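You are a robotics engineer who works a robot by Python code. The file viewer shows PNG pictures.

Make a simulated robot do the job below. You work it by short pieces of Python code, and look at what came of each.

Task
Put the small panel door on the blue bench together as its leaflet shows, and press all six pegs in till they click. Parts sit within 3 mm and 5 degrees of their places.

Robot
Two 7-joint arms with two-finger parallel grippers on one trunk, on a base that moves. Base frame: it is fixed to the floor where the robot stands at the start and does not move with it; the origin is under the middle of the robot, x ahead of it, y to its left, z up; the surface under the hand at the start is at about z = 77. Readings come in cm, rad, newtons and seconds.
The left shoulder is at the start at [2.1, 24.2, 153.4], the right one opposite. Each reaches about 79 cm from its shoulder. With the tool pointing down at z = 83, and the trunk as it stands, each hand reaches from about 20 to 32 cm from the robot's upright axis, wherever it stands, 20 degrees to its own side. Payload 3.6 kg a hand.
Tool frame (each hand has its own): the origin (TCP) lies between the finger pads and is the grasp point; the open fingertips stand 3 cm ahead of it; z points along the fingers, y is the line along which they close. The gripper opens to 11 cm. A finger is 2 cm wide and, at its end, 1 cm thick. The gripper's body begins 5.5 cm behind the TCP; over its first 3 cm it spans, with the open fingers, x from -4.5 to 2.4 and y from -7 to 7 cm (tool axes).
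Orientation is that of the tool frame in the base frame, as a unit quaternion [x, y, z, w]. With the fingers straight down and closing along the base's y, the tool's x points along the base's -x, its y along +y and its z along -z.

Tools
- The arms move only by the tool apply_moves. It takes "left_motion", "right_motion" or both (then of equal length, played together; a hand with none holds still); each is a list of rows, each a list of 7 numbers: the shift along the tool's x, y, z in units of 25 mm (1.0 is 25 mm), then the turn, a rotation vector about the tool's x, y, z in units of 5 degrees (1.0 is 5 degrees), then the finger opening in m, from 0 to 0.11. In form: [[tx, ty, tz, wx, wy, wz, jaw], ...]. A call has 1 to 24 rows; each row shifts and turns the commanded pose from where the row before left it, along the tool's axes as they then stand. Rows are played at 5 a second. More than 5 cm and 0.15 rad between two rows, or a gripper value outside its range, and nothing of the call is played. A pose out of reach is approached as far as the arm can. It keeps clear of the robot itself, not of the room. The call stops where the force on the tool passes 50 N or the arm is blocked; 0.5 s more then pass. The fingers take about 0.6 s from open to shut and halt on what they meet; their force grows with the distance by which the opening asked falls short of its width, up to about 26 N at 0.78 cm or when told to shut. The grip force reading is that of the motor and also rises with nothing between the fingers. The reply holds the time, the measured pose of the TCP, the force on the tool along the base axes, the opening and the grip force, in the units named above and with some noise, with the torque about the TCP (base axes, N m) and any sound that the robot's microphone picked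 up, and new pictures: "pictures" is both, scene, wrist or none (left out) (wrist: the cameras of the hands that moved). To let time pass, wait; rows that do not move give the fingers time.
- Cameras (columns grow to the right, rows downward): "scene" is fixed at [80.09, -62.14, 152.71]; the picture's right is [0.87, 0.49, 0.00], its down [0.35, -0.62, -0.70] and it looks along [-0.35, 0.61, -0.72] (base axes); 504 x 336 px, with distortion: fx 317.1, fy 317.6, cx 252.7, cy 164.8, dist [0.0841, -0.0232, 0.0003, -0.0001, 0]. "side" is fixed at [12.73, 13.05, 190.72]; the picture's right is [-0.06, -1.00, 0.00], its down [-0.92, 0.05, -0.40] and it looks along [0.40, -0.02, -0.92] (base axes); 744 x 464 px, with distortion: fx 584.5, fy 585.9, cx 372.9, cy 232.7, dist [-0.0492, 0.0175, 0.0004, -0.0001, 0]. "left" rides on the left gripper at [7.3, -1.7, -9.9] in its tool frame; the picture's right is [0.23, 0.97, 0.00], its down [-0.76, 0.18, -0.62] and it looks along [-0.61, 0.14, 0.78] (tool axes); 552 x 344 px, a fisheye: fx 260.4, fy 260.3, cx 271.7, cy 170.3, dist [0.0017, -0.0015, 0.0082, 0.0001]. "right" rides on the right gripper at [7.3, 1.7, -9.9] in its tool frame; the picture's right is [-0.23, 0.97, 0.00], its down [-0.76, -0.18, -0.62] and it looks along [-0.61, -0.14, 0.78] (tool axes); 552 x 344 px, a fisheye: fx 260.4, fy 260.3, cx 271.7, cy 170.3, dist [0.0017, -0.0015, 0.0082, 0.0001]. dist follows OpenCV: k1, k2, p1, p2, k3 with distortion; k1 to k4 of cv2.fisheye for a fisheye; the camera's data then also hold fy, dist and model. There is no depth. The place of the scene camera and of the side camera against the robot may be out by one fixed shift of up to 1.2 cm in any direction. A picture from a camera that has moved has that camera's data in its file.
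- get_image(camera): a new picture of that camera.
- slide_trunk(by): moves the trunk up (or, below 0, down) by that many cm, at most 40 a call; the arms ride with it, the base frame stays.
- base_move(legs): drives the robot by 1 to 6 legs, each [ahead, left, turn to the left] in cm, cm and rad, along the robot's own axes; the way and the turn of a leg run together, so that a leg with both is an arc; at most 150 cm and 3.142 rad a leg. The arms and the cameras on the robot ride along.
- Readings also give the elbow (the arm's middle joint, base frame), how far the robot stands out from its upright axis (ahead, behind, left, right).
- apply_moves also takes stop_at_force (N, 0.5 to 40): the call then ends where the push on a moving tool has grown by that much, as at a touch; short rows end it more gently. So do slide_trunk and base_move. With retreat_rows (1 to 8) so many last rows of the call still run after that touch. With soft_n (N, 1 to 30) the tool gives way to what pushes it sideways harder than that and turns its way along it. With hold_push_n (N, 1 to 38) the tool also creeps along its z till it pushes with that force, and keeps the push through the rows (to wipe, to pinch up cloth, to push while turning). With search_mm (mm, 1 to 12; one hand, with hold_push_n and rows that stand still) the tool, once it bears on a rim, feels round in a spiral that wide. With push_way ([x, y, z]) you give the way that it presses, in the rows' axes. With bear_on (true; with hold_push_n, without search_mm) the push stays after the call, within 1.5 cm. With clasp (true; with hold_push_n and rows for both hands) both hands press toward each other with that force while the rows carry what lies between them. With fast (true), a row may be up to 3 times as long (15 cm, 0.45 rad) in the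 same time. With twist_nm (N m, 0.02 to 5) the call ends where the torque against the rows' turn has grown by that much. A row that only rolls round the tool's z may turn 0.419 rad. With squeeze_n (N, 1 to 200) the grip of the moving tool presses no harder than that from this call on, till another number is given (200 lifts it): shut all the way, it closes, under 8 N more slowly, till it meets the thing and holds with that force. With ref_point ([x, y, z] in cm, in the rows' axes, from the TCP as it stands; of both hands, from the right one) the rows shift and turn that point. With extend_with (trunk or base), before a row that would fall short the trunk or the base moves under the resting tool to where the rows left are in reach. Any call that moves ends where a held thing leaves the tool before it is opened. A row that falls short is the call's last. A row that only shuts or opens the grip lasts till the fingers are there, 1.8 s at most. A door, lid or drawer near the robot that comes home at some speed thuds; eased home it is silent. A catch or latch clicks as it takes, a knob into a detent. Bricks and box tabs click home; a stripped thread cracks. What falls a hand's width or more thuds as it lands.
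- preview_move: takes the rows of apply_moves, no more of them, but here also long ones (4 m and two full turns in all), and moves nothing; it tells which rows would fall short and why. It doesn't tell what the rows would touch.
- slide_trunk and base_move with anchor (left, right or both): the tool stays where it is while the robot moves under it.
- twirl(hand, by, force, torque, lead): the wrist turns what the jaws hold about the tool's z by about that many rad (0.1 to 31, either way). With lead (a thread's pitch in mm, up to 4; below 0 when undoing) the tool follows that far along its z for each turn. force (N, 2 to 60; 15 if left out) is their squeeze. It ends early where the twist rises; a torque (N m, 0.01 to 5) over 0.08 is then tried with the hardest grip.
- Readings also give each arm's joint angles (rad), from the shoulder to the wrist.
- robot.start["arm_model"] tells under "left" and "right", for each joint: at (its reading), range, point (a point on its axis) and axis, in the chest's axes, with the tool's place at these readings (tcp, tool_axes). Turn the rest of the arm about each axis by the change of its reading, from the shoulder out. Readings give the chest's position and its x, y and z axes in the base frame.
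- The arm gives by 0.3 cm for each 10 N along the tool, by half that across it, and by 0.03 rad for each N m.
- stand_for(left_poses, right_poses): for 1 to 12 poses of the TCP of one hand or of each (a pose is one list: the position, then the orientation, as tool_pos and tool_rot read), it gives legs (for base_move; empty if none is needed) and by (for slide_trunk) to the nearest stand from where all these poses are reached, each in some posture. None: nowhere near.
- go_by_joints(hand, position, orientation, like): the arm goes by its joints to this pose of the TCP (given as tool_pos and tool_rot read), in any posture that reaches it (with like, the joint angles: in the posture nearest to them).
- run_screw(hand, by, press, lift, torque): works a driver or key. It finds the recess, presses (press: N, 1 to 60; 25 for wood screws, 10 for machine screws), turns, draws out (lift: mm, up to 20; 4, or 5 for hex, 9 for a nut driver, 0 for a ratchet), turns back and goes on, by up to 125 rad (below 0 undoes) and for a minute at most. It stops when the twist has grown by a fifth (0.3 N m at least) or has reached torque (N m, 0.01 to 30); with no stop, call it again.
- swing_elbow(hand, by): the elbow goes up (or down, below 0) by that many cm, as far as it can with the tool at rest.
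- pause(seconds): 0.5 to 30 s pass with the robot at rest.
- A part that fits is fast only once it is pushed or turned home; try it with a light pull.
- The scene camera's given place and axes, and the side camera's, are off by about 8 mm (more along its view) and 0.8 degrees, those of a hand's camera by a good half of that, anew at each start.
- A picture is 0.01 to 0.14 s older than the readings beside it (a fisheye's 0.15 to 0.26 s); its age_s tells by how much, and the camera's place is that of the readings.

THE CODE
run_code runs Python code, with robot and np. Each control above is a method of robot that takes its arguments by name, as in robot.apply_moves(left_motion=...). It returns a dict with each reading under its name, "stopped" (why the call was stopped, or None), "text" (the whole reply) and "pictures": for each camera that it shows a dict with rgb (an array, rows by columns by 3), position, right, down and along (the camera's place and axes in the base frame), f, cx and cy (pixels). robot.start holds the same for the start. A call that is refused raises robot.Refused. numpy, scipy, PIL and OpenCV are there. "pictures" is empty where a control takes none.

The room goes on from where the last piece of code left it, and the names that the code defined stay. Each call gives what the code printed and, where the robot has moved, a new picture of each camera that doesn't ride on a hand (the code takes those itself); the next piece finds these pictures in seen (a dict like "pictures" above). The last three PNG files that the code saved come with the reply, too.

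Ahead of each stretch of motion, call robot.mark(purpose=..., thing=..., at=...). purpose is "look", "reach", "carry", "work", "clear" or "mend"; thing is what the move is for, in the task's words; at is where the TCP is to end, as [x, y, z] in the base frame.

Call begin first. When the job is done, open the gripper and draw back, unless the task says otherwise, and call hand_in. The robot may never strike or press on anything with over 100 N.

Request:
begin()

```text
The code runs in /workdir/runs/start0.
time: 0.0
left_tool_pos: [37.93, 15.97, 104.43]
left_tool_rot: [0.0, 1.0, 0.0, 0.0]
left_contact_force: [-0.3, -0.2, 0.1]
left_ft_torque: [0.0, -0.03, -0.01]
left_opening: 10.98
left_grasp_force: 0.1
left_joint angles: [0.147, -0.084, -0.168, 1.525, 0.644, -2.073, 0.873]
left_elbow: [9.29, 21.31, 122.97]
right_tool_pos: [45.72, -24.95, 113.88]
right_tool_rot: [0.001, 1.0, -0.001, 0.0]
right_contact_force: [0.0, -0.2, 0.0]
right_ft_torque: [-0.01, -0.03, 0.01]
right_opening: 11.0
right_grasp_force: 0.0
right_joint angles: [0.452, -0.194, 0.255, 1.487, 1.939, 2.396, 1.991]
right_elbow: [17.81, -18.9, 126.81]
trunk travel left (down, up): [-64.7, 11.6]
robot x, y, heading: [-0.18, -0.12, -0.005]
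stands out: [51.4, 27.0, 29.9, 31.9]
chest position: [0.15, 0.08, 153.36]
chest axes: [[1.0, 0.0, -0.0035], [0.0, 1.0, 0.0], [0.0035, 0.0, 1.0]]
at 0 s; pictures: scene, side
```

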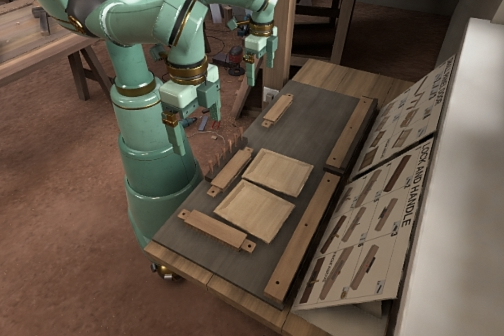

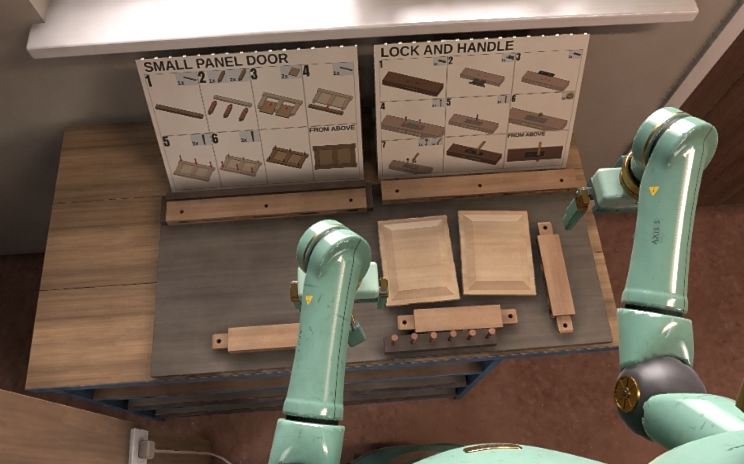

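```python
from PIL import Image
import cv2, json
print(robot.start.keys())
print(robot.start['arm_model'])
P={}
for c in ['scene','side','left','right']:
    r=robot.get_image(camera=c)
    p=r['pictures'][c]; P[c]=p
    print(c,{k:v for k,v in p.items() if k!='rgb'})
def save(a,name,s=1,box=None):
    im=Image.fromarray(a)
    if box: im=im.crop(box)
    im=im.resize((int(im.width*s),int(im.height*s)),Image.LANCZOS); im.save(name)
save(P['side']['rgb'],'leaf.png',6,(130,35,380,200))
save(P['left']['rgb'],'l.png',2)
save(P['right']['rgb'],'r.png',2)
```

```text
dict_keys(['stopped', 'text', 'time', 'left_tool_pos', 'left_tool_rot', 'left_contact_force', 'left_ft_torque', 'left_opening', 'left_grasp_force', 'left_joint angles', 'left_elbow', 'right_tool_pos', 'right_tool_rot', 'right_contact_force', 'right_ft_torque', 'right_opening', 'right_grasp_force', 'right_joint angles', 'right_elbow', 'trunk travel left (down, up)', 'robot x, y, heading', 'stands out', 'chest position', 'chest axes', 'pictures', 'arm_model'])
{'left': {'at': [0.14696, -0.08343, -0.16738, 1.52612, 0.64385, -2.0731, 0.87319], 'range': [[-1.15192, 2.96706], [-0.40143, 2.56563], [-2.56563, 2.56563], [0.03491, 2.51327], [-2.86234, 2.86234], [-2.86234, 2.86234], [-3.00197, 3.00197]], 'point': [[1.95, 17.37, 0.03], [1.95, 24.17, 0.03], [3.32, 23.39, -9.2], [9.35, 21.09, -30.27], [18.67, 19.3, -32.11], [37.84, 15.98, -29.87], [37.86, 15.98, -35.37]], 'axis': [[0.0, -1.0, 0.0], [0.9892, 0.0, 0.1467], [-0.1462, 0.0834, 0.9857], [-0.1768, -0.9826, 0.0569], [-0.9789, 0.1695, -0.1142], [-0.6654, -0.5562, 0.4979], [-0.0034, 0.0, 1.0]], 'slides': [False, False, False, False, False, False, False], 'tcp': [37.9, 15.98, -48.87], 'tool_axes': [[-1.0, 0.0001, -0.0034], [0.0001, 1.0, 0.0], [0.0034, 0.0, -1.0]]}, 'right':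 {'at': [0.45221, -0.19373, 0.25395, 1.4872, 1.93958, 2.39669, 1.9909], 'range': [[-1.15192, 2.96706], [-0.40143, 2.56563], [-2.56563, 2.56563], [0.03491, 2.51327], [-2.86234, 2.86234], [-2.86234, 2.86234], [-3.00197, 3.00197]], 'point': [[1.95, -17.37, 0.03], [1.95, -24.17, 0.03], [5.96, -22.37, -8.23], [17.94, -18.88, -26.4], [27.48, -20.38, -26.25], [45.59, -24.87, -20.28], [45.61, -24.87, -25.78]], 'axis': [[0.0, -1.0, 0.0], [-0.8993, 0.0, -0.4372], [0.4291, 0.1925, -0.8825], [-0.1445, -0.9498, -0.2775], [0.9244, -0.2296, 0.3047], [0.7926, 0.3532, -0.497], [0.0039, 0.0003, -1.0]], 'slides': [False, False, False, False, False, False, False], 'tcp': [45.66, -24.87, -39.28], 'tool_axes': [[-1.0, 0.0002, -0.0039], [0.0002, 1.0, 0.0003], [0.0039, 0.0003, -1.0]]}}
scene {'position': array([ 80.09, -62.14, 152.71]), 'right': array([0.8694, 0.494 , 0.    ]), 'down': array([ 0.3536, -0.6222, -0.6984]), 'along': array([-0.3451,  0.6072, -0.7157]), 'f': 317.1, 'cx': 252.7, 'cy': 164.8, 'fy': 317.6, 'dist': array([ 0.0841, -0.0232,  0.0003, -0.0001,  0.    ]), 'model': 'radial', 'age_s': 0.035}
side {'position': array([ 12.73,  13.05, 190.72]), 'right': array([-0.0563, -0.9984,  0.    ]), 'down': array([-0.9158,  0.0517, -0.3982]), 'along': array([ 0.3976, -0.0224, -0.9173]), 'f': 584.5, 'cx': 372.9, 'cy': 232.7, 'fy': 585.9, 'dist': array([-0.0492,  0.0175,  0.0004, -0.0001,  0.    ]), 'model': 'radial', 'age_s': 0.04}
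left {'position': array([ 30.53,  14.41, 114.11]), 'right': array([-2.265e-01,  9.740e-01, -1.000e-04]), 'down': array([0.7619, 0.1773, 0.623 ]), 'along': array([ 0.6068,  0.1411, -0.7822]), 'f': 260.4, 'cx': 271.7, 'cy': 170.3, 'fy': 260.3, 'dist': array([ 0.0017, -0.0015,  0.0082,  0.0001]), 'model': 'fisheye', 'age_s': 0.232}
right {'position': array([ 38.44, -23.11, 123.8 ]), 'right': array([0.2285, 0.9735, 0.0019]), 'down': array([ 0.7609, -0.1798,  0.6234]), 'along': array([ 0.6072, -0.141 , -0.782 ]), 'f': 260.4, 'cx': 271.7, 'cy': 170.3, 'fy': 260.3, 'dist': array([ 0.0017, -0.0015,  0.0082,  0.0001]), 'model': 'fisheye', 'age_s': 0.251}
at 0 s; pictures: leaf.png, l.png, r.png
```

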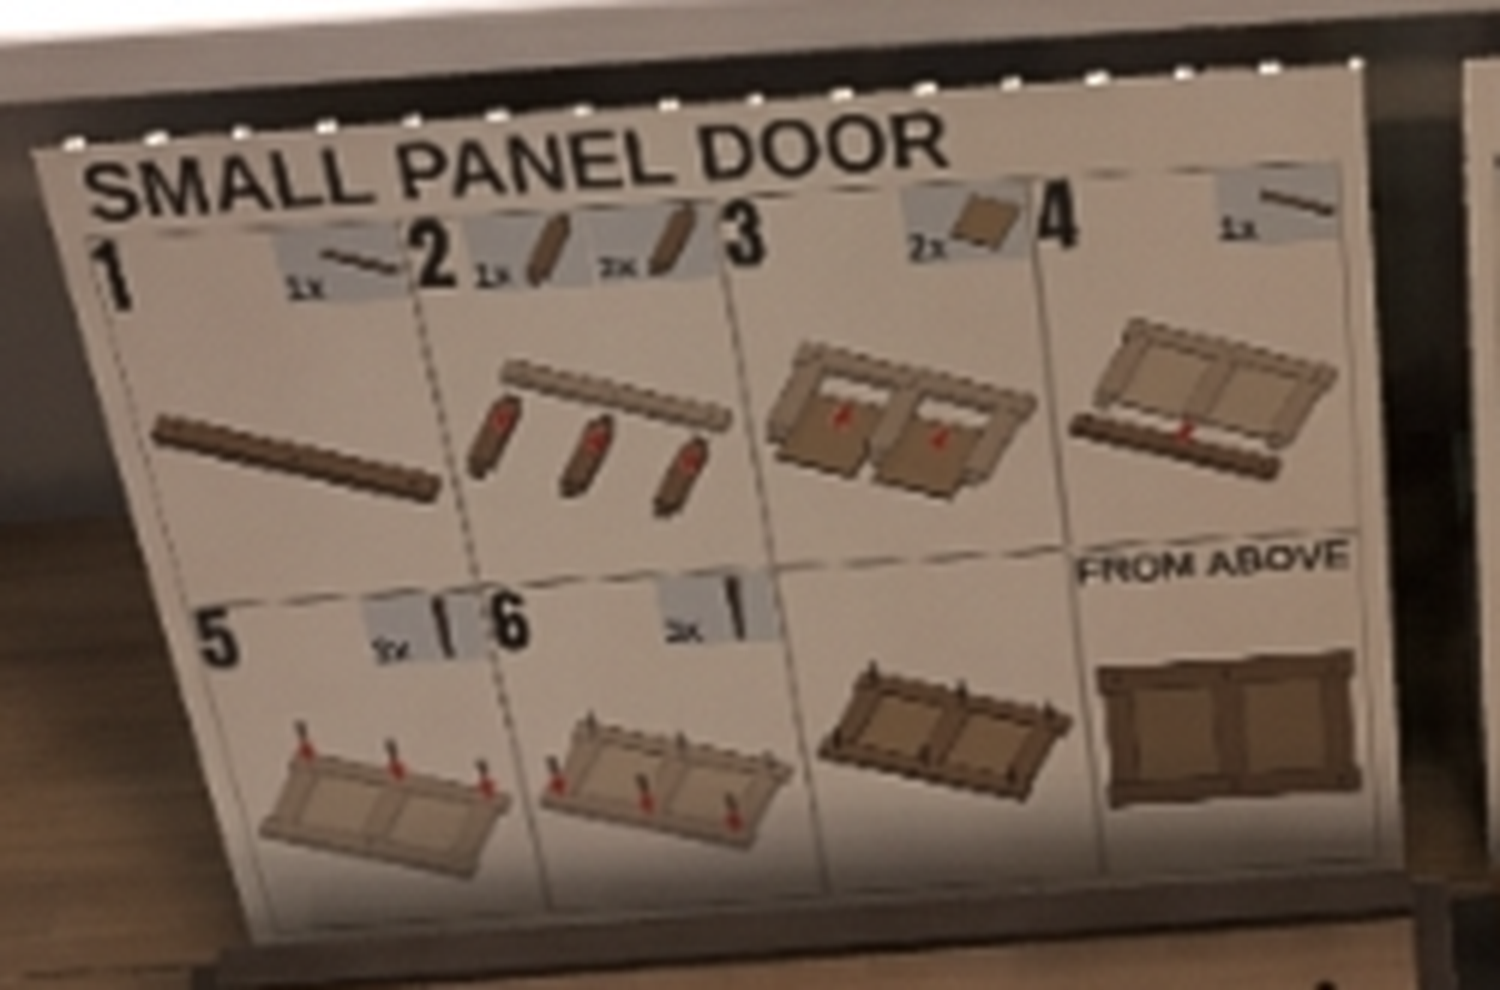

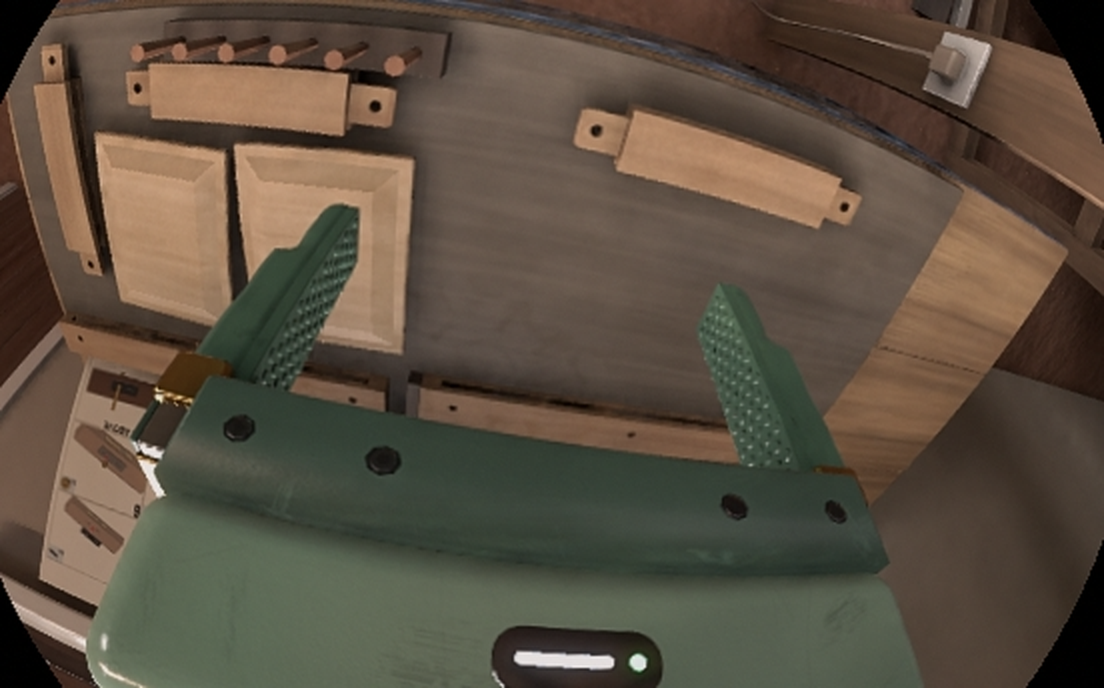

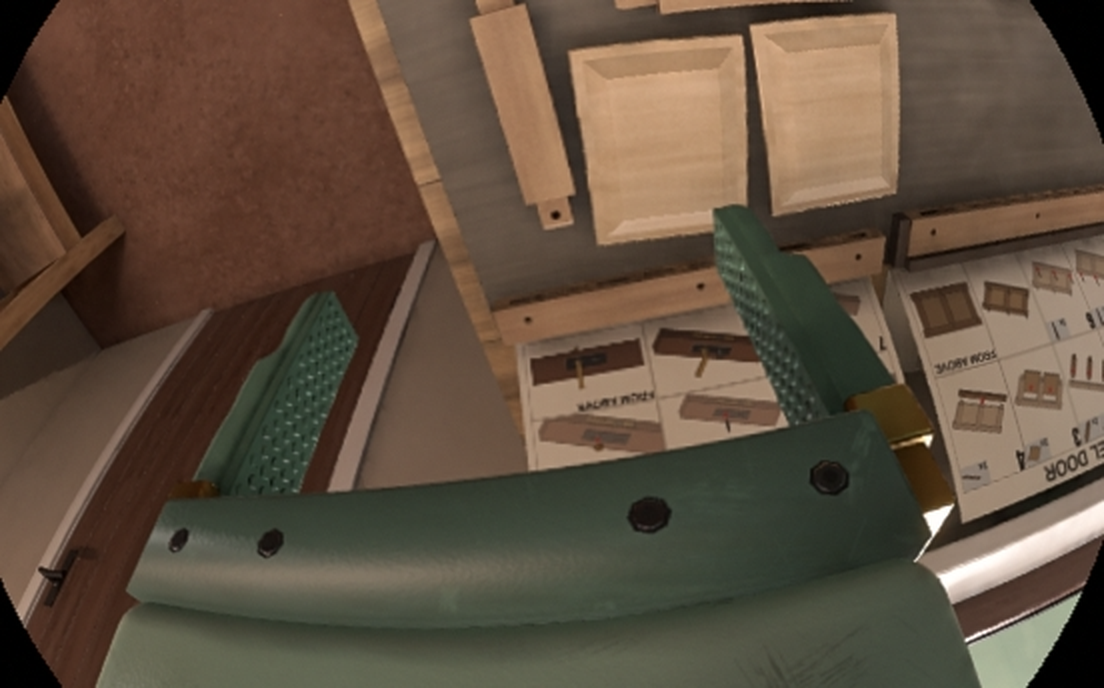

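```python
from scipy.spatial.transform import Rotation as Rot
def avg(c,n=8):
    acc=None
    for i in range(n):
        p=robot.get_image(camera=c)['pictures'][c]
        acc=p['rgb'].astype(float) if acc is None else acc+p['rgb']
    p=dict(p); p['rgb']=(acc/n).round().astype(np.uint8); return p
def camR(p):
    M=np.array([p['right'],p['down'],p['along']],float)
    U,S,Vt=np.linalg.svd(M); return U@Vt
def proj(p,X):
    X=np.asarray(X,float); sh=X.shape[:-1]; X=X.reshape(-1,3)
    c=(X-np.array(p['position']))@camR(p).T
    d=p['dist']
    if p['model']=='fisheye':
        r=np.hypot(c[:,0],c[:,1]); th=np.arctan2(r,c[:,2])
        td=th*(1+d[0]*th**2+d[1]*th**4+d[2]*th**6+d[3]*th**8)
        x=c[:,0]/np.maximum(r,1e-9)*td; y=c[:,1]/np.maximum(r,1e-9)*td
    else:
        a=c[:,0]/c[:,2]; b=c[:,1]/c[:,2]; r2=a*a+b*b
        k=1+d[0]*r2+d[1]*r2**2+d[4]*r2**3
        x=a*k+2*d[2]*a*b+d[3]*(r2+2*a*a); y=b*k+d[2]*(r2+2*b*b)+2*d[3]*a*b
    return np.stack([p['f']*x+p['cx'],p['fy']*y+p['cy']],-1).reshape(*sh,2)
def ray(p,uv):
    K=np.array([[p['f'],0,p['cx']],[0,p['fy'],p['cy']],[0,0,1]])
    d=np.array(p['dist'],float)
    if p['model']=='fisheye':
        x=(uv[0]-p['cx'])/p['f']; y=(uv[1]-p['cy'])/p['fy']; td=np.hypot(x,y); th=td
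        for i in range(30):
            th=td/(1+d[0]*th**2+d[1]*th**4+d[2]*th**6+d[3]*th**8)
        v=np.array([x/max(td,1e-9)*np.sin(th),y/max(td,1e-9)*np.sin(th),np.cos(th)])
    else:
        n=cv2.undistortPoints(np.array([[uv]],float),K,d)[0,0]; v=np.array([n[0],n[1],1.])
    v=camR(p).T@v; return v/np.linalg.norm(v)
def onz(p,uv,z):
    v=ray(p,uv); o=np.array(p['position']); return o+v*(z-o[2])/v[2]
def tri(obs):
    A=np.zeros((3,3)); b=np.zeros(3)
    for p,uv in obs:
        v=ray(p,uv); M=np.eye(3)-np.outer(v,v); A+=M; b+=M@np.array(p['position'])
    X=np.linalg.solve(A,b)
    return X,[np.round(proj(p,X)-uv,1) for p,uv in obs]
def ortho(p,z,x0,x1,y0,y1,s=15,name=None,grid=5,gain=1):
    # picture: up = +x, left = +y
    xs=x1-(np.arange(int((x1-x0)*s))+0.5)/s; ys=y1-(np.arange(int((y1-y0)*s))+0.5)/s
    X=np.stack([*np.meshgrid(xs,ys,indexing='ij'),np.full((len(xs),len(ys)),z)],-1)
    uv=proj(p,X).astype(np.float32)
    im=cv2.remap(p['rgb'],uv[...,0],uv[...,1],cv2.INTER_CUBIC)
    im=np.clip(im.astype(float)*gain,0,255).astype(np.uint8)
    if grid:
        ov=im.copy()
        for x in np.arange(np.ceil(x0/grid)*grid,x1,grid):
            r=int(round((x1-x)*s-0.5)); cv2.line(ov,(0,r),(im.shape[1],r),(0,255,255),1); cv2.putText(im,'%g'%x,(2,r-2),0,0.45,(255,255,0),1);cv2.putText(ov,'%g'%x,(2,r-2),0,0.45,(255,255,0),1)
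        for y in np.arange(np.ceil(y0/grid)*grid,y1,grid):
            r=int(round((y1-y)*s-0.5)); cv2.line(ov,(r,0),(r,im.shape[0]),(0,255,255),1); cv2.putText(im,'%g'%y,(r+2,12),0,0.45,(255,255,0),1);cv2.putText(ov,'%g'%y,(r+2,12),0,0.45,(255,255,0),1)
        im=cv2.addWeighted(im,0.75,ov,0.25,0)
    if name: Image.fromarray(im).save(name)
    return im
P0={c:avg(c) for c in ['scene','side','left','right']}
save(P0['side']['rgb'],'a.png',3,(140,150,640,400))
save(P0['scene']['rgb'],'b.png',5,(140,70,400,320))
ortho(P0['side'],79,20,80,-40,60,15,'c.png')
```

```text
at 0 s; pictures: a.png, b.png, c.png
```

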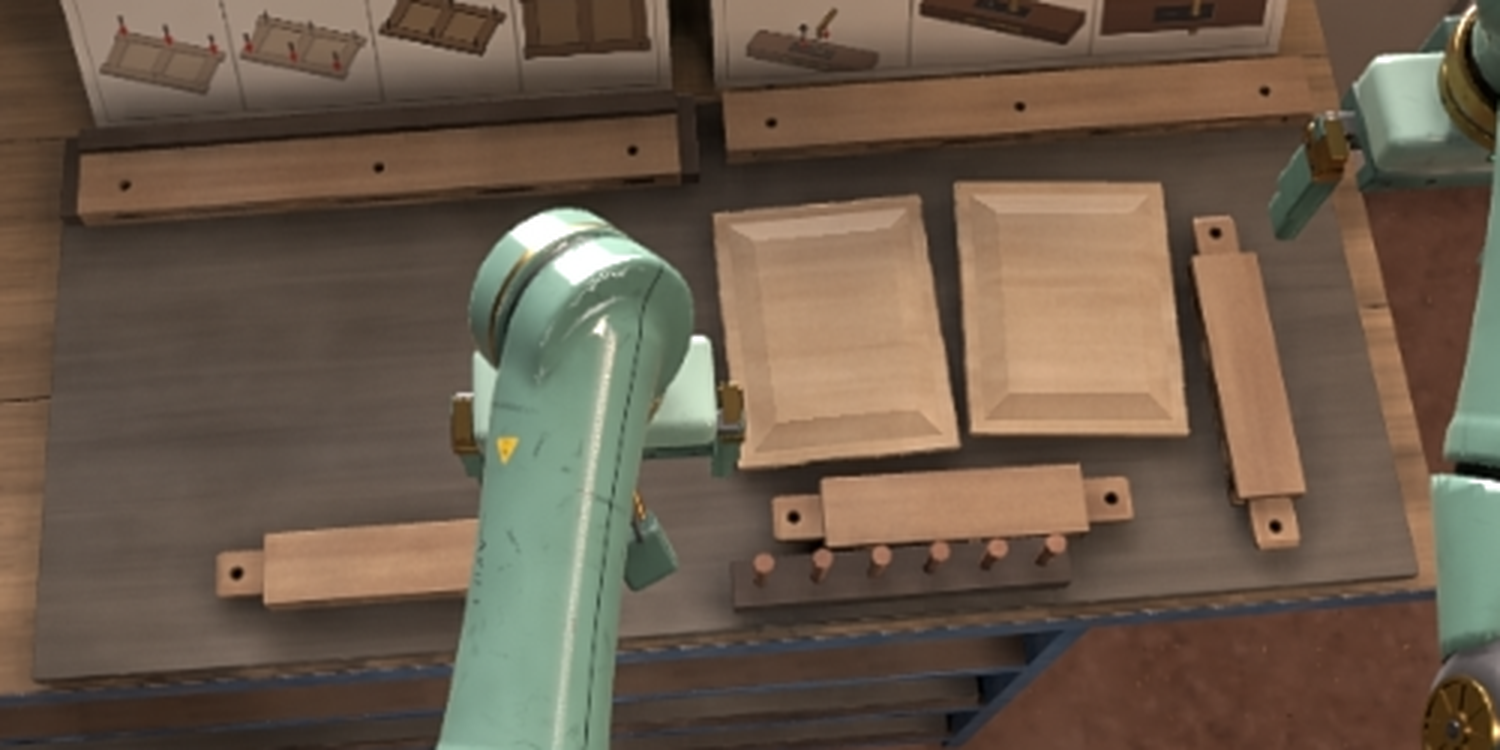

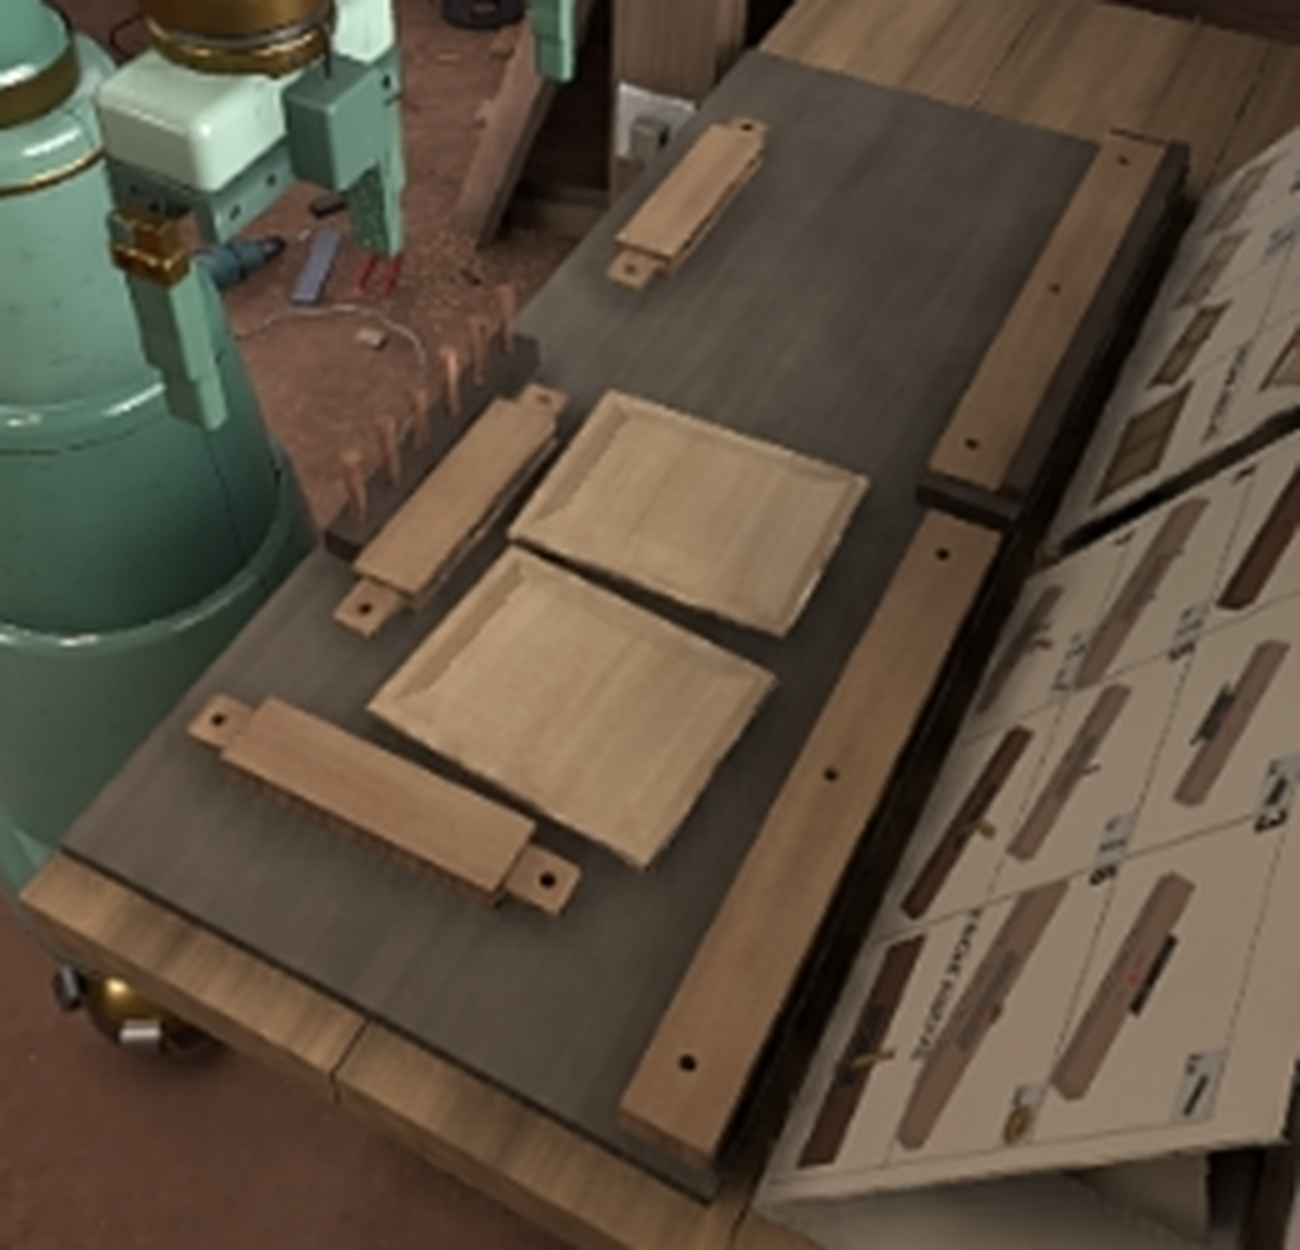

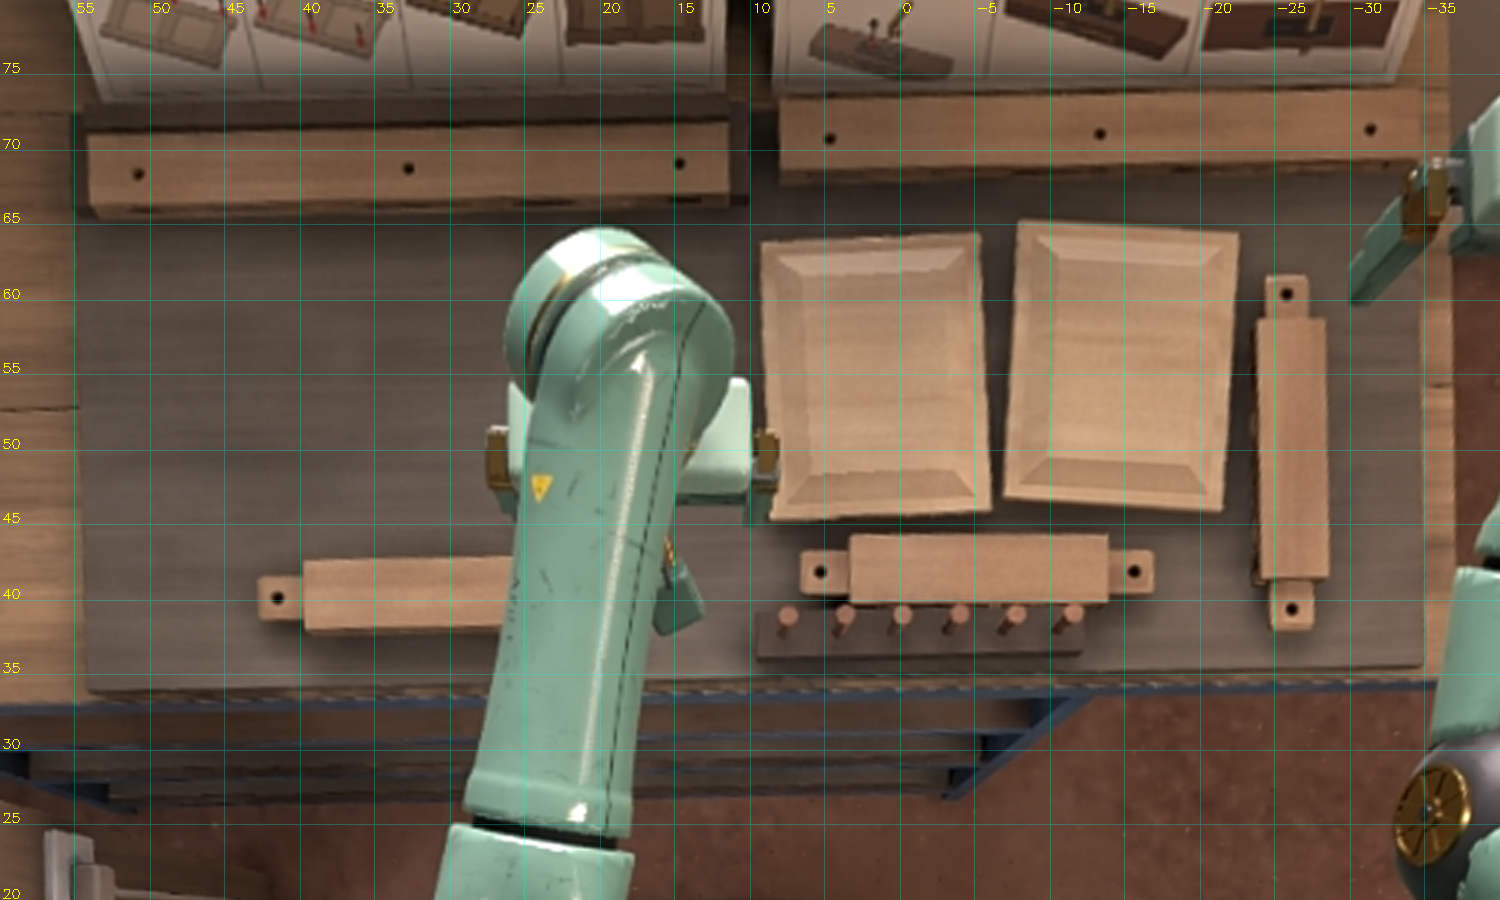

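```python
save(P0['left']['rgb'],'a.png',6,(0,0,250,220))
save(P0['left']['rgb'],'b.png',6,(190,30,450,250))
save(P0['right']['rgb'],'c.png',5,(220,0,552,190))
```

```text
at 0 s; pictures: a.png, b.png, c.png
```

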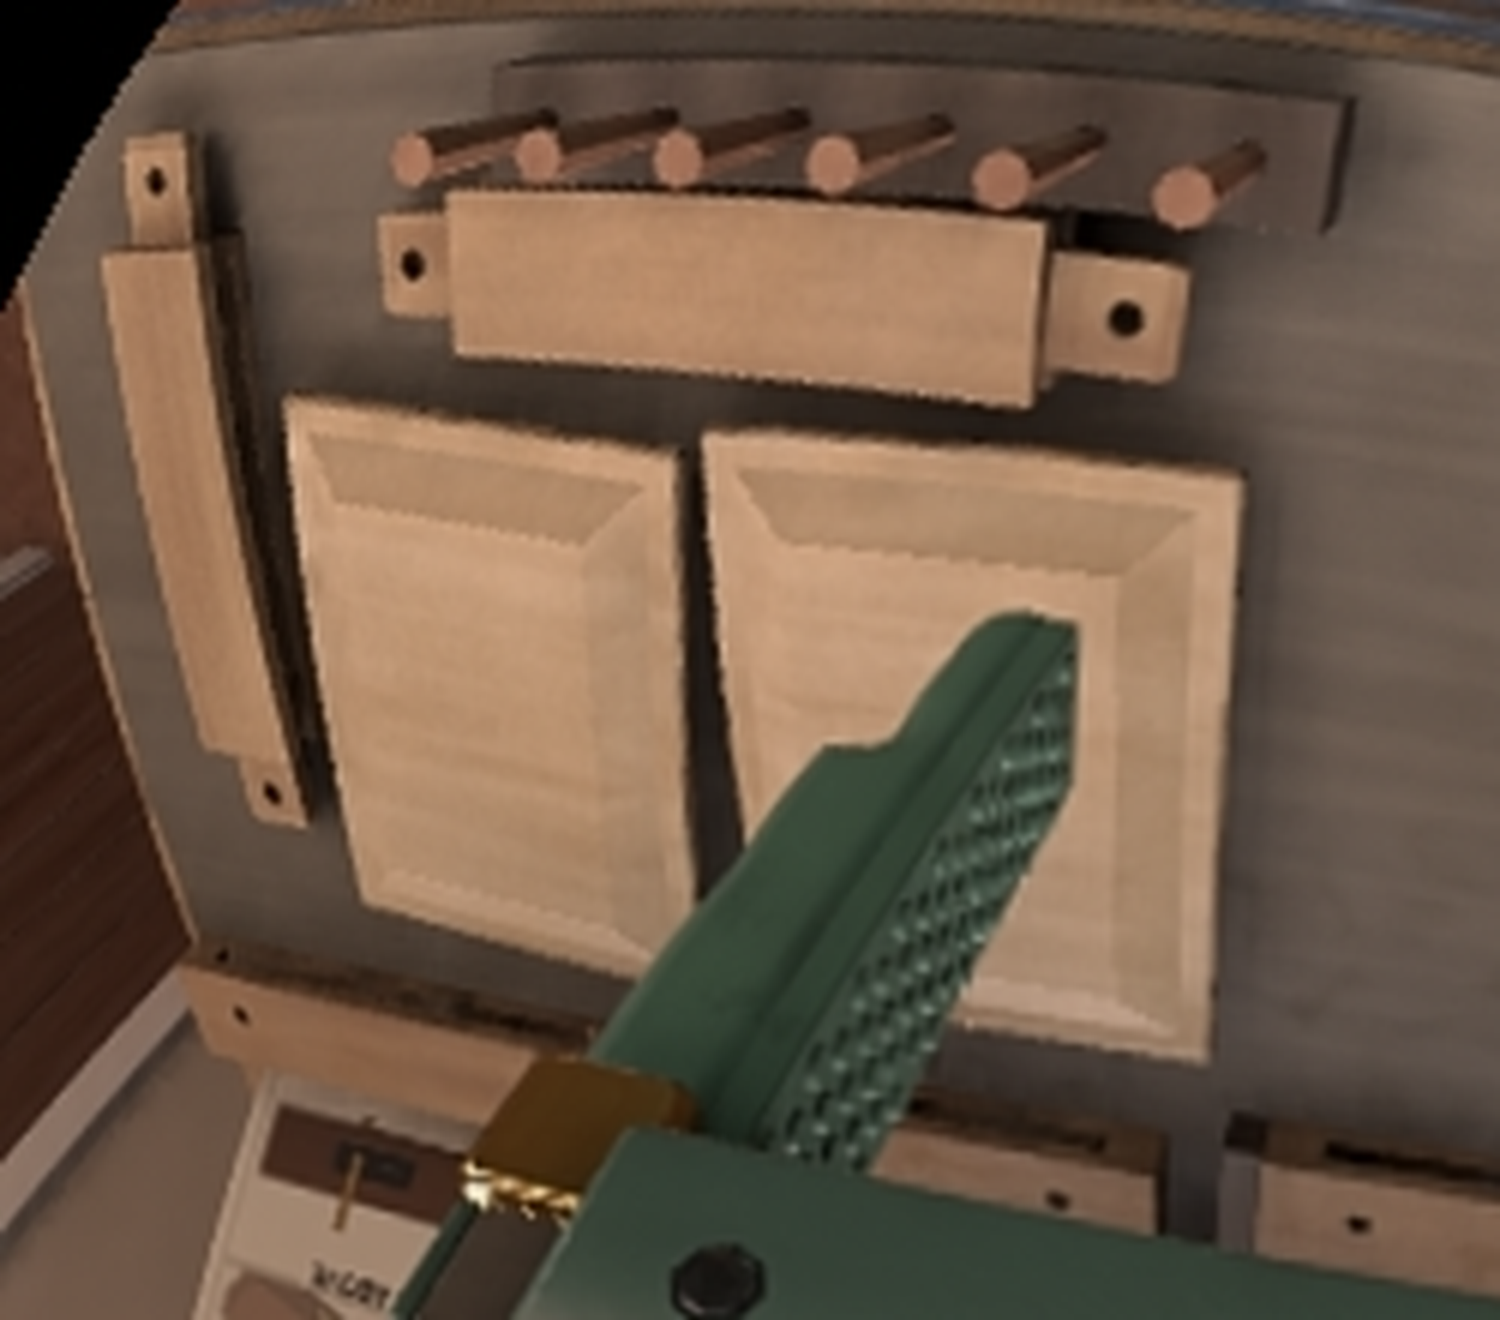

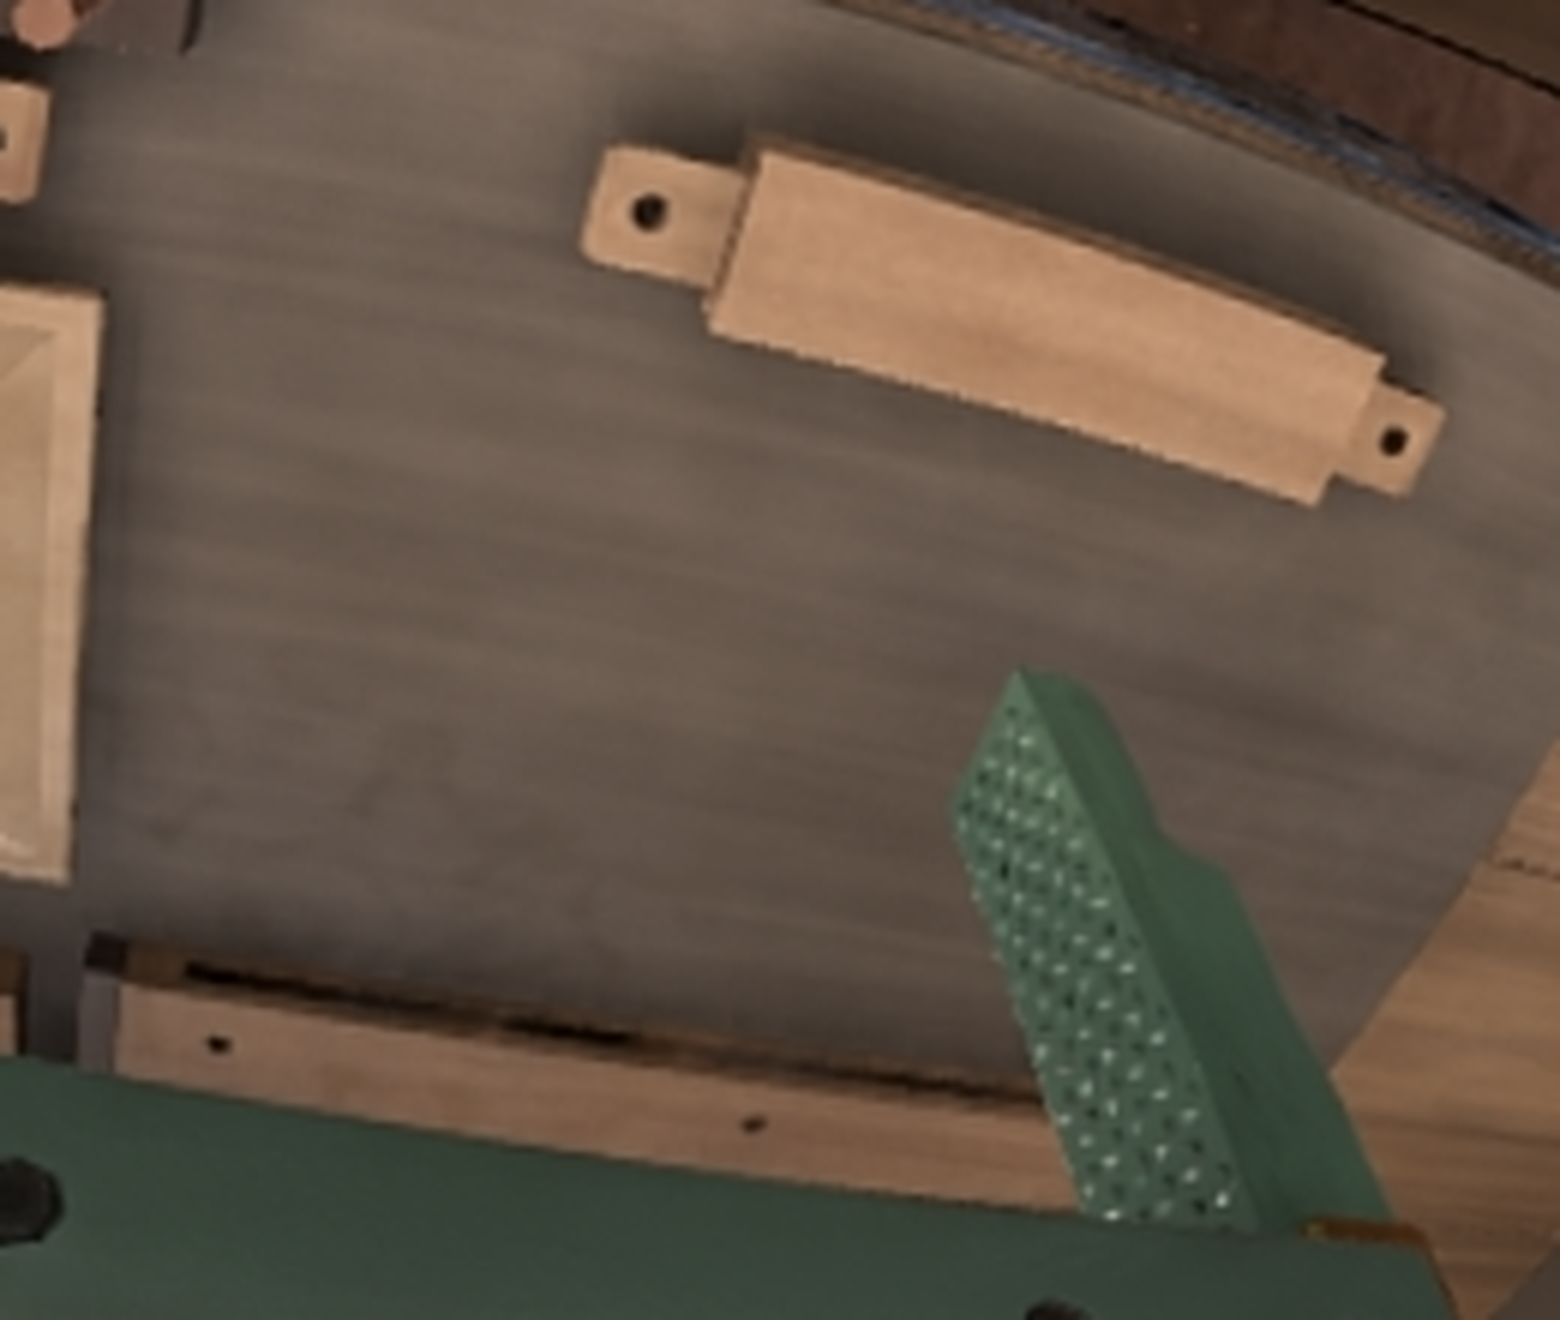

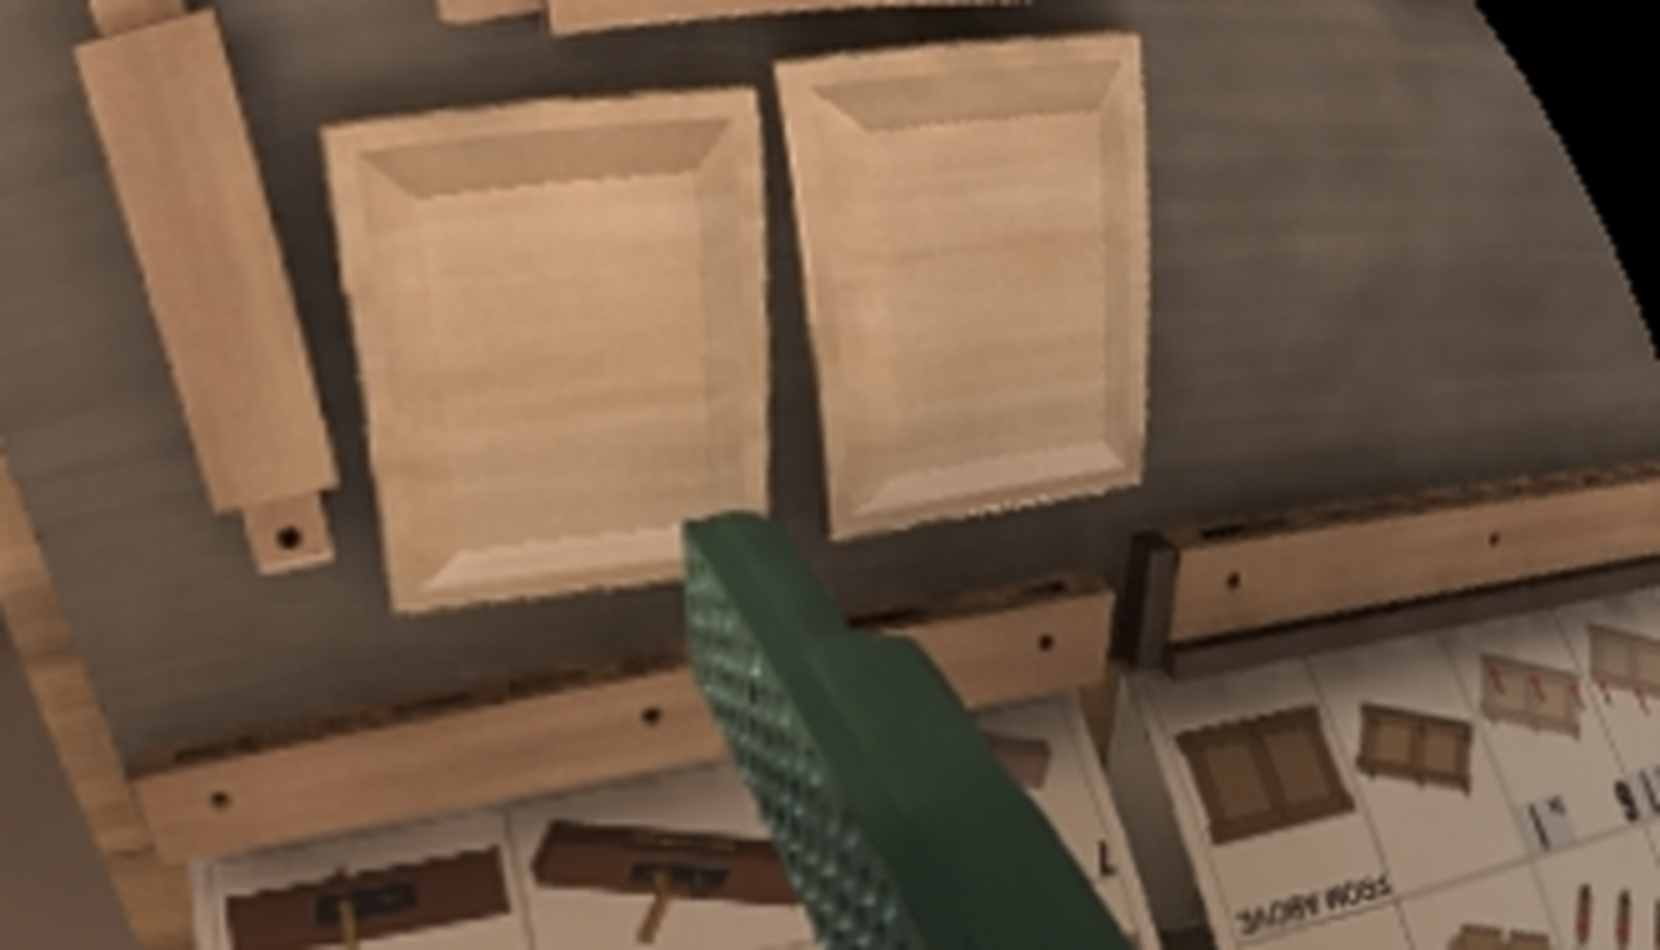

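```python
def blob(p,uv,r=4,sign=-1):
    g=p['rgb'].astype(float).mean(2); u,v=uv
    for it in range(4):
        u0,v0=int(round(u)),int(round(v)); R=int(np.ceil(r))+1
        yy,xx=np.mgrid[max(v0-R,0):min(v0+R+1,g.shape[0]),max(u0-R,0):min(u0+R+1,g.shape[1])]
        w=g[yy,xx]; d=np.hypot(xx-u,yy-v)
        bg=np.median(w[(d>r-1)&(d<=r+0.5)])
        a=np.clip(sign*(w-bg),0,None)*(d<=r); a=np.clip(a-0.25*a.max(),0,None)
        u,v=(a*xx).sum()/a.sum(),(a*yy).sum()/a.sum()
    return np.array([u,v])
def cr(box,s,uv): return np.array([box[0]+(uv[0]+0.5)/s-0.5,box[1]+(uv[1]+0.5)/s-0.5])
O={}
def add(name,view,uv,r=None):
    if r: uv=blob(V[view],uv,r)
    O.setdefault(name,{})[view]=np.array(uv,float)
V={k+'0':v for k,v in P0.items()}
b=(140,150);s=3
for n,uv in dict(S1L=(124,185),S1M=(378,167),S1R=(632,150),S2L=(771,122),S2M=(1019,106),S2R=(1265,91),AL=(236,573),BL=(793,517),BR=(1110,498),CF=(1215,233),CN=(1274,526)).items(): add(n,'side0',cr(b,s,uv),4)
for n,uv in dict(P1FL=(714,214),P1FR=(919,196),P1NR=(959,445),P2FL=(955,183),P2FR=(1161,184),P2NL=(971,431),P2NR=(1187,433),G1=(763,564),G2=(822,559),G3=(881,556),G4=(939,551),G5=(997,548),G6=(1055,544)).items(): add(n,'side0',cr(b,s,uv))
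b=(140,70);s=5
for n,uv in dict(S1L=(1123,160),S1M=(1055,289),S1R=(971,443),S2L=(941,553),S2M=(831,774),S2R=(687,1062),AL=(747,127),AR=(631,269),BL=(543,399),BR=(364,608),CF=(547,880),CN=(218,719)).items(): add(n,'scene0',cr(b,s,uv),2.5 if n in('AL','AR','BL','S1L') else 3)
for n,uv in dict(P1FL=(868,479),P1FR=(783,634),P1NR=(509,535),P1NL=(611,391),P2FL=(776,680),P2FR=(644,866),P2NL=(513,547),P2NR=(368,708)).items(): add(n,'scene0',cr(b,s,uv))
b=(0,0);s=6
for n,uv in dict(S1R=(1357,1223),S2L=(1058,1199),S2R=(240,1014),BL=(1125,318),BR=(412,264),CF=(272,793),CN=(156,181)).items(): add(n,'left0',cr(b,s,uv),5 if n=='BL' else 3.5)
for n,uv in dict(P1FL=(1208,1060),P1NR=(703,435),P1NL=(1243,482),P2FR=(364,902),P2NL=(678,456),P2NR=(286,402),G1=(1183,198),G2=(1001,179),G3=(832,165),G4=(677,159),G5=(537,156),G6=(411,159)).items(): add(n,'left0',cr(b,s,uv))
b=(190,30)
for n,uv in dict(S1M=(752,1124),AR=(649,212),AL=(1392,441)).items(): add(n,'left0',cr(b,s,uv),5 if n!='S1M' else 3.5)
b=(220,0);s=5
for n,uv in dict(S1M=(1494,539),S1R=(1233,580),S2L=(1045,641),S2M=(651,715),S2R=(219,799),CF=(289,538)).items(): add(n,'right0',cr(b,s,uv),4)
for n,uv in dict(P1FL=(1141,484),P1FR=(833,539),P1NR=(775,65),P1NL=(1139,35),P2FR=(394,613),P2NL=(755,89),P2NR=(322,130)).items(): add(n,'right0',cr(b,s,uv))
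for n,o in O.items():
    X,e=tri([(V[v],uv) for v,uv in o.items()]); print(n,X.round(2),dict(zip(o,e)))
save(P0['scene']['rgb'],'a.png',12,(170,135,270,260))
save(P0['side']['rgb'],'b.png',7,(380,215,600,365))
```

```text
S1L [66.6  49.59 81.41] {'side0': array([1.4, 2.4]), 'scene0': array([ 1.5, -0.7])}
S1M [66.67 32.06 80.92] {'side0': array([1.5, 4.7]), 'scene0': array([0.6, 0.1]), 'left0': array([2. , 3.7]), 'right0': array([-1.3,  1. ])}
S1R [66.99 14.33 80.76] {'side0': array([1.8, 5.1]), 'scene0': array([0.9, 0.3]), 'left0': array([1.5, 3.8]), 'right0': array([-0.4,  1. ])}
S2L [68.72  4.44 80.66] {'side0': array([2. , 4.7]), 'scene0': array([1. , 0.6]), 'left0': array([1.2, 2.9]), 'right0': array([0.6, 1.1])}
S2M [ 69.16 -13.39  80.76] {'side0': array([2.7, 4. ]), 'scene0': array([1.8, 0.7]), 'right0': array([2.7, 1.9])}
S2R [ 69.26 -31.29  80.38] {'side0': array([3.3, 5.5]), 'scene0': array([0.8, 1.7]), 'left0': array([0.1, 3.3]), 'right0': array([3.4, 0.5])}
AL [38.94 40.59 80.5 ] {'side0': array([2.5, 4.1]), 'scene0': array([0.9, 0.2]), 'left0': array([1.4, 3.7])}
BL [40.48  5.32 81.06] {'side0': array([0.9, 4.3]), 'scene0': array([ 0.3, -0.1]), 'left0': array([-0.6,  5.5])}
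BR [ 40.56 -15.56  80.05] {'side0': array([1.8, 5.2]), 'scene0': array([ 1.7, -0.2]), 'left0': array([-0.9,  4. ])}
CF [ 58.76 -26.    79.71] {'side0': array([3.3, 5.7]), 'scene0': array([1. , 1.3]), 'left0': array([-0.4,  3.3]), 'right0': array([3.8, 0.9])}
CN [ 38.06 -25.99  79.95] {'side0': array([2. , 5.5]), 'scene0': array([ 2.2, -0.1]), 'left0': array([-1.1,  3.8])}
P1FL [62.16  8.98 79.84] {'side0': array([1.4, 5.3]), 'scene0': array([0.7, 0.3]), 'left0': array([0.9, 4.1]), 'right0': array([-0.2,  1.2])}
P1FR [62.84 -5.45 80.2 ] {'side0': array([2. , 4.1]), 'scene0': array([1.3, 0.4]), 'right0': array([1.9, 2.5])}
P1NR [44.61 -6.31 79.65] {'side0': array([2.5, 6.1]), 'scene0': array([0.8, 0.3]), 'left0': array([-0.5,  2.4]), 'right0': array([2.7, 3.3])}
P2FL [63.99 -8.16 80.19] {'side0': array([2.3, 2.8]), 'scene0': array([ 2.6, -0.7])}
P2FR [ 62.74 -22.8   79.61] {'side0': array([2.9, 5.5]), 'scene0': array([1.2, 1.4]), 'left0': array([-0.3,  3.1]), 'right0': array([3.3, 0.7])}
P2NL [45.38 -7.14 79.7 ] {'side0': array([2.3, 6.7]), 'scene0': array([0.7, 0.4]), 'left0': array([-0.8,  3.2]), 'right0': array([2.8, 3.3])}
P2NR [ 44.55 -21.6   79.68] {'side0': array([3.2, 6. ]), 'scene0': array([0.7, 0.8]), 'left0': array([-1.2,  2.5]), 'right0': array([4.8, 2.5])}
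G1 [35.87  8.12 89.25] {'side0': array([-0.5,  3.4]), 'left0': array([-2.3,  5.6])}
G2 [36.23  4.51 87.85] {'side0': array([-0.3,  3.7]), 'left0': array([-1.9,  5.9])}
G3 [36.36  0.88 87.15] {'side0': array([-0.1,  3.7]), 'left0': array([-1.6,  5.8])}
G4 [36.47 -2.67 86.86] {'side0': array([-0.1,  4. ]), 'left0': array([-1.4,  6. ])}
G5 [36.5  -6.23 86.64] {'side0': array([0., 4.]), 'left0': array([-1.1,  5.8])}
G6 [36.57 -9.82 86.45] {'side0': array([0.1, 4. ]), 'left0': array([-0.9,  5.6])}
AR [38.82 19.88 80.28] {'scene0': array([-0.2,  0.1]), 'left0': array([0.3, 0.6])}
P1NL [43.51  8.24 79.75] {'scene0': array([-0.4, -0.1]), 'left0': array([ 0.4, -0.5]), 'right0': array([0.1, 1. ])}
at 0 s; pictures: a.png, b.png
```

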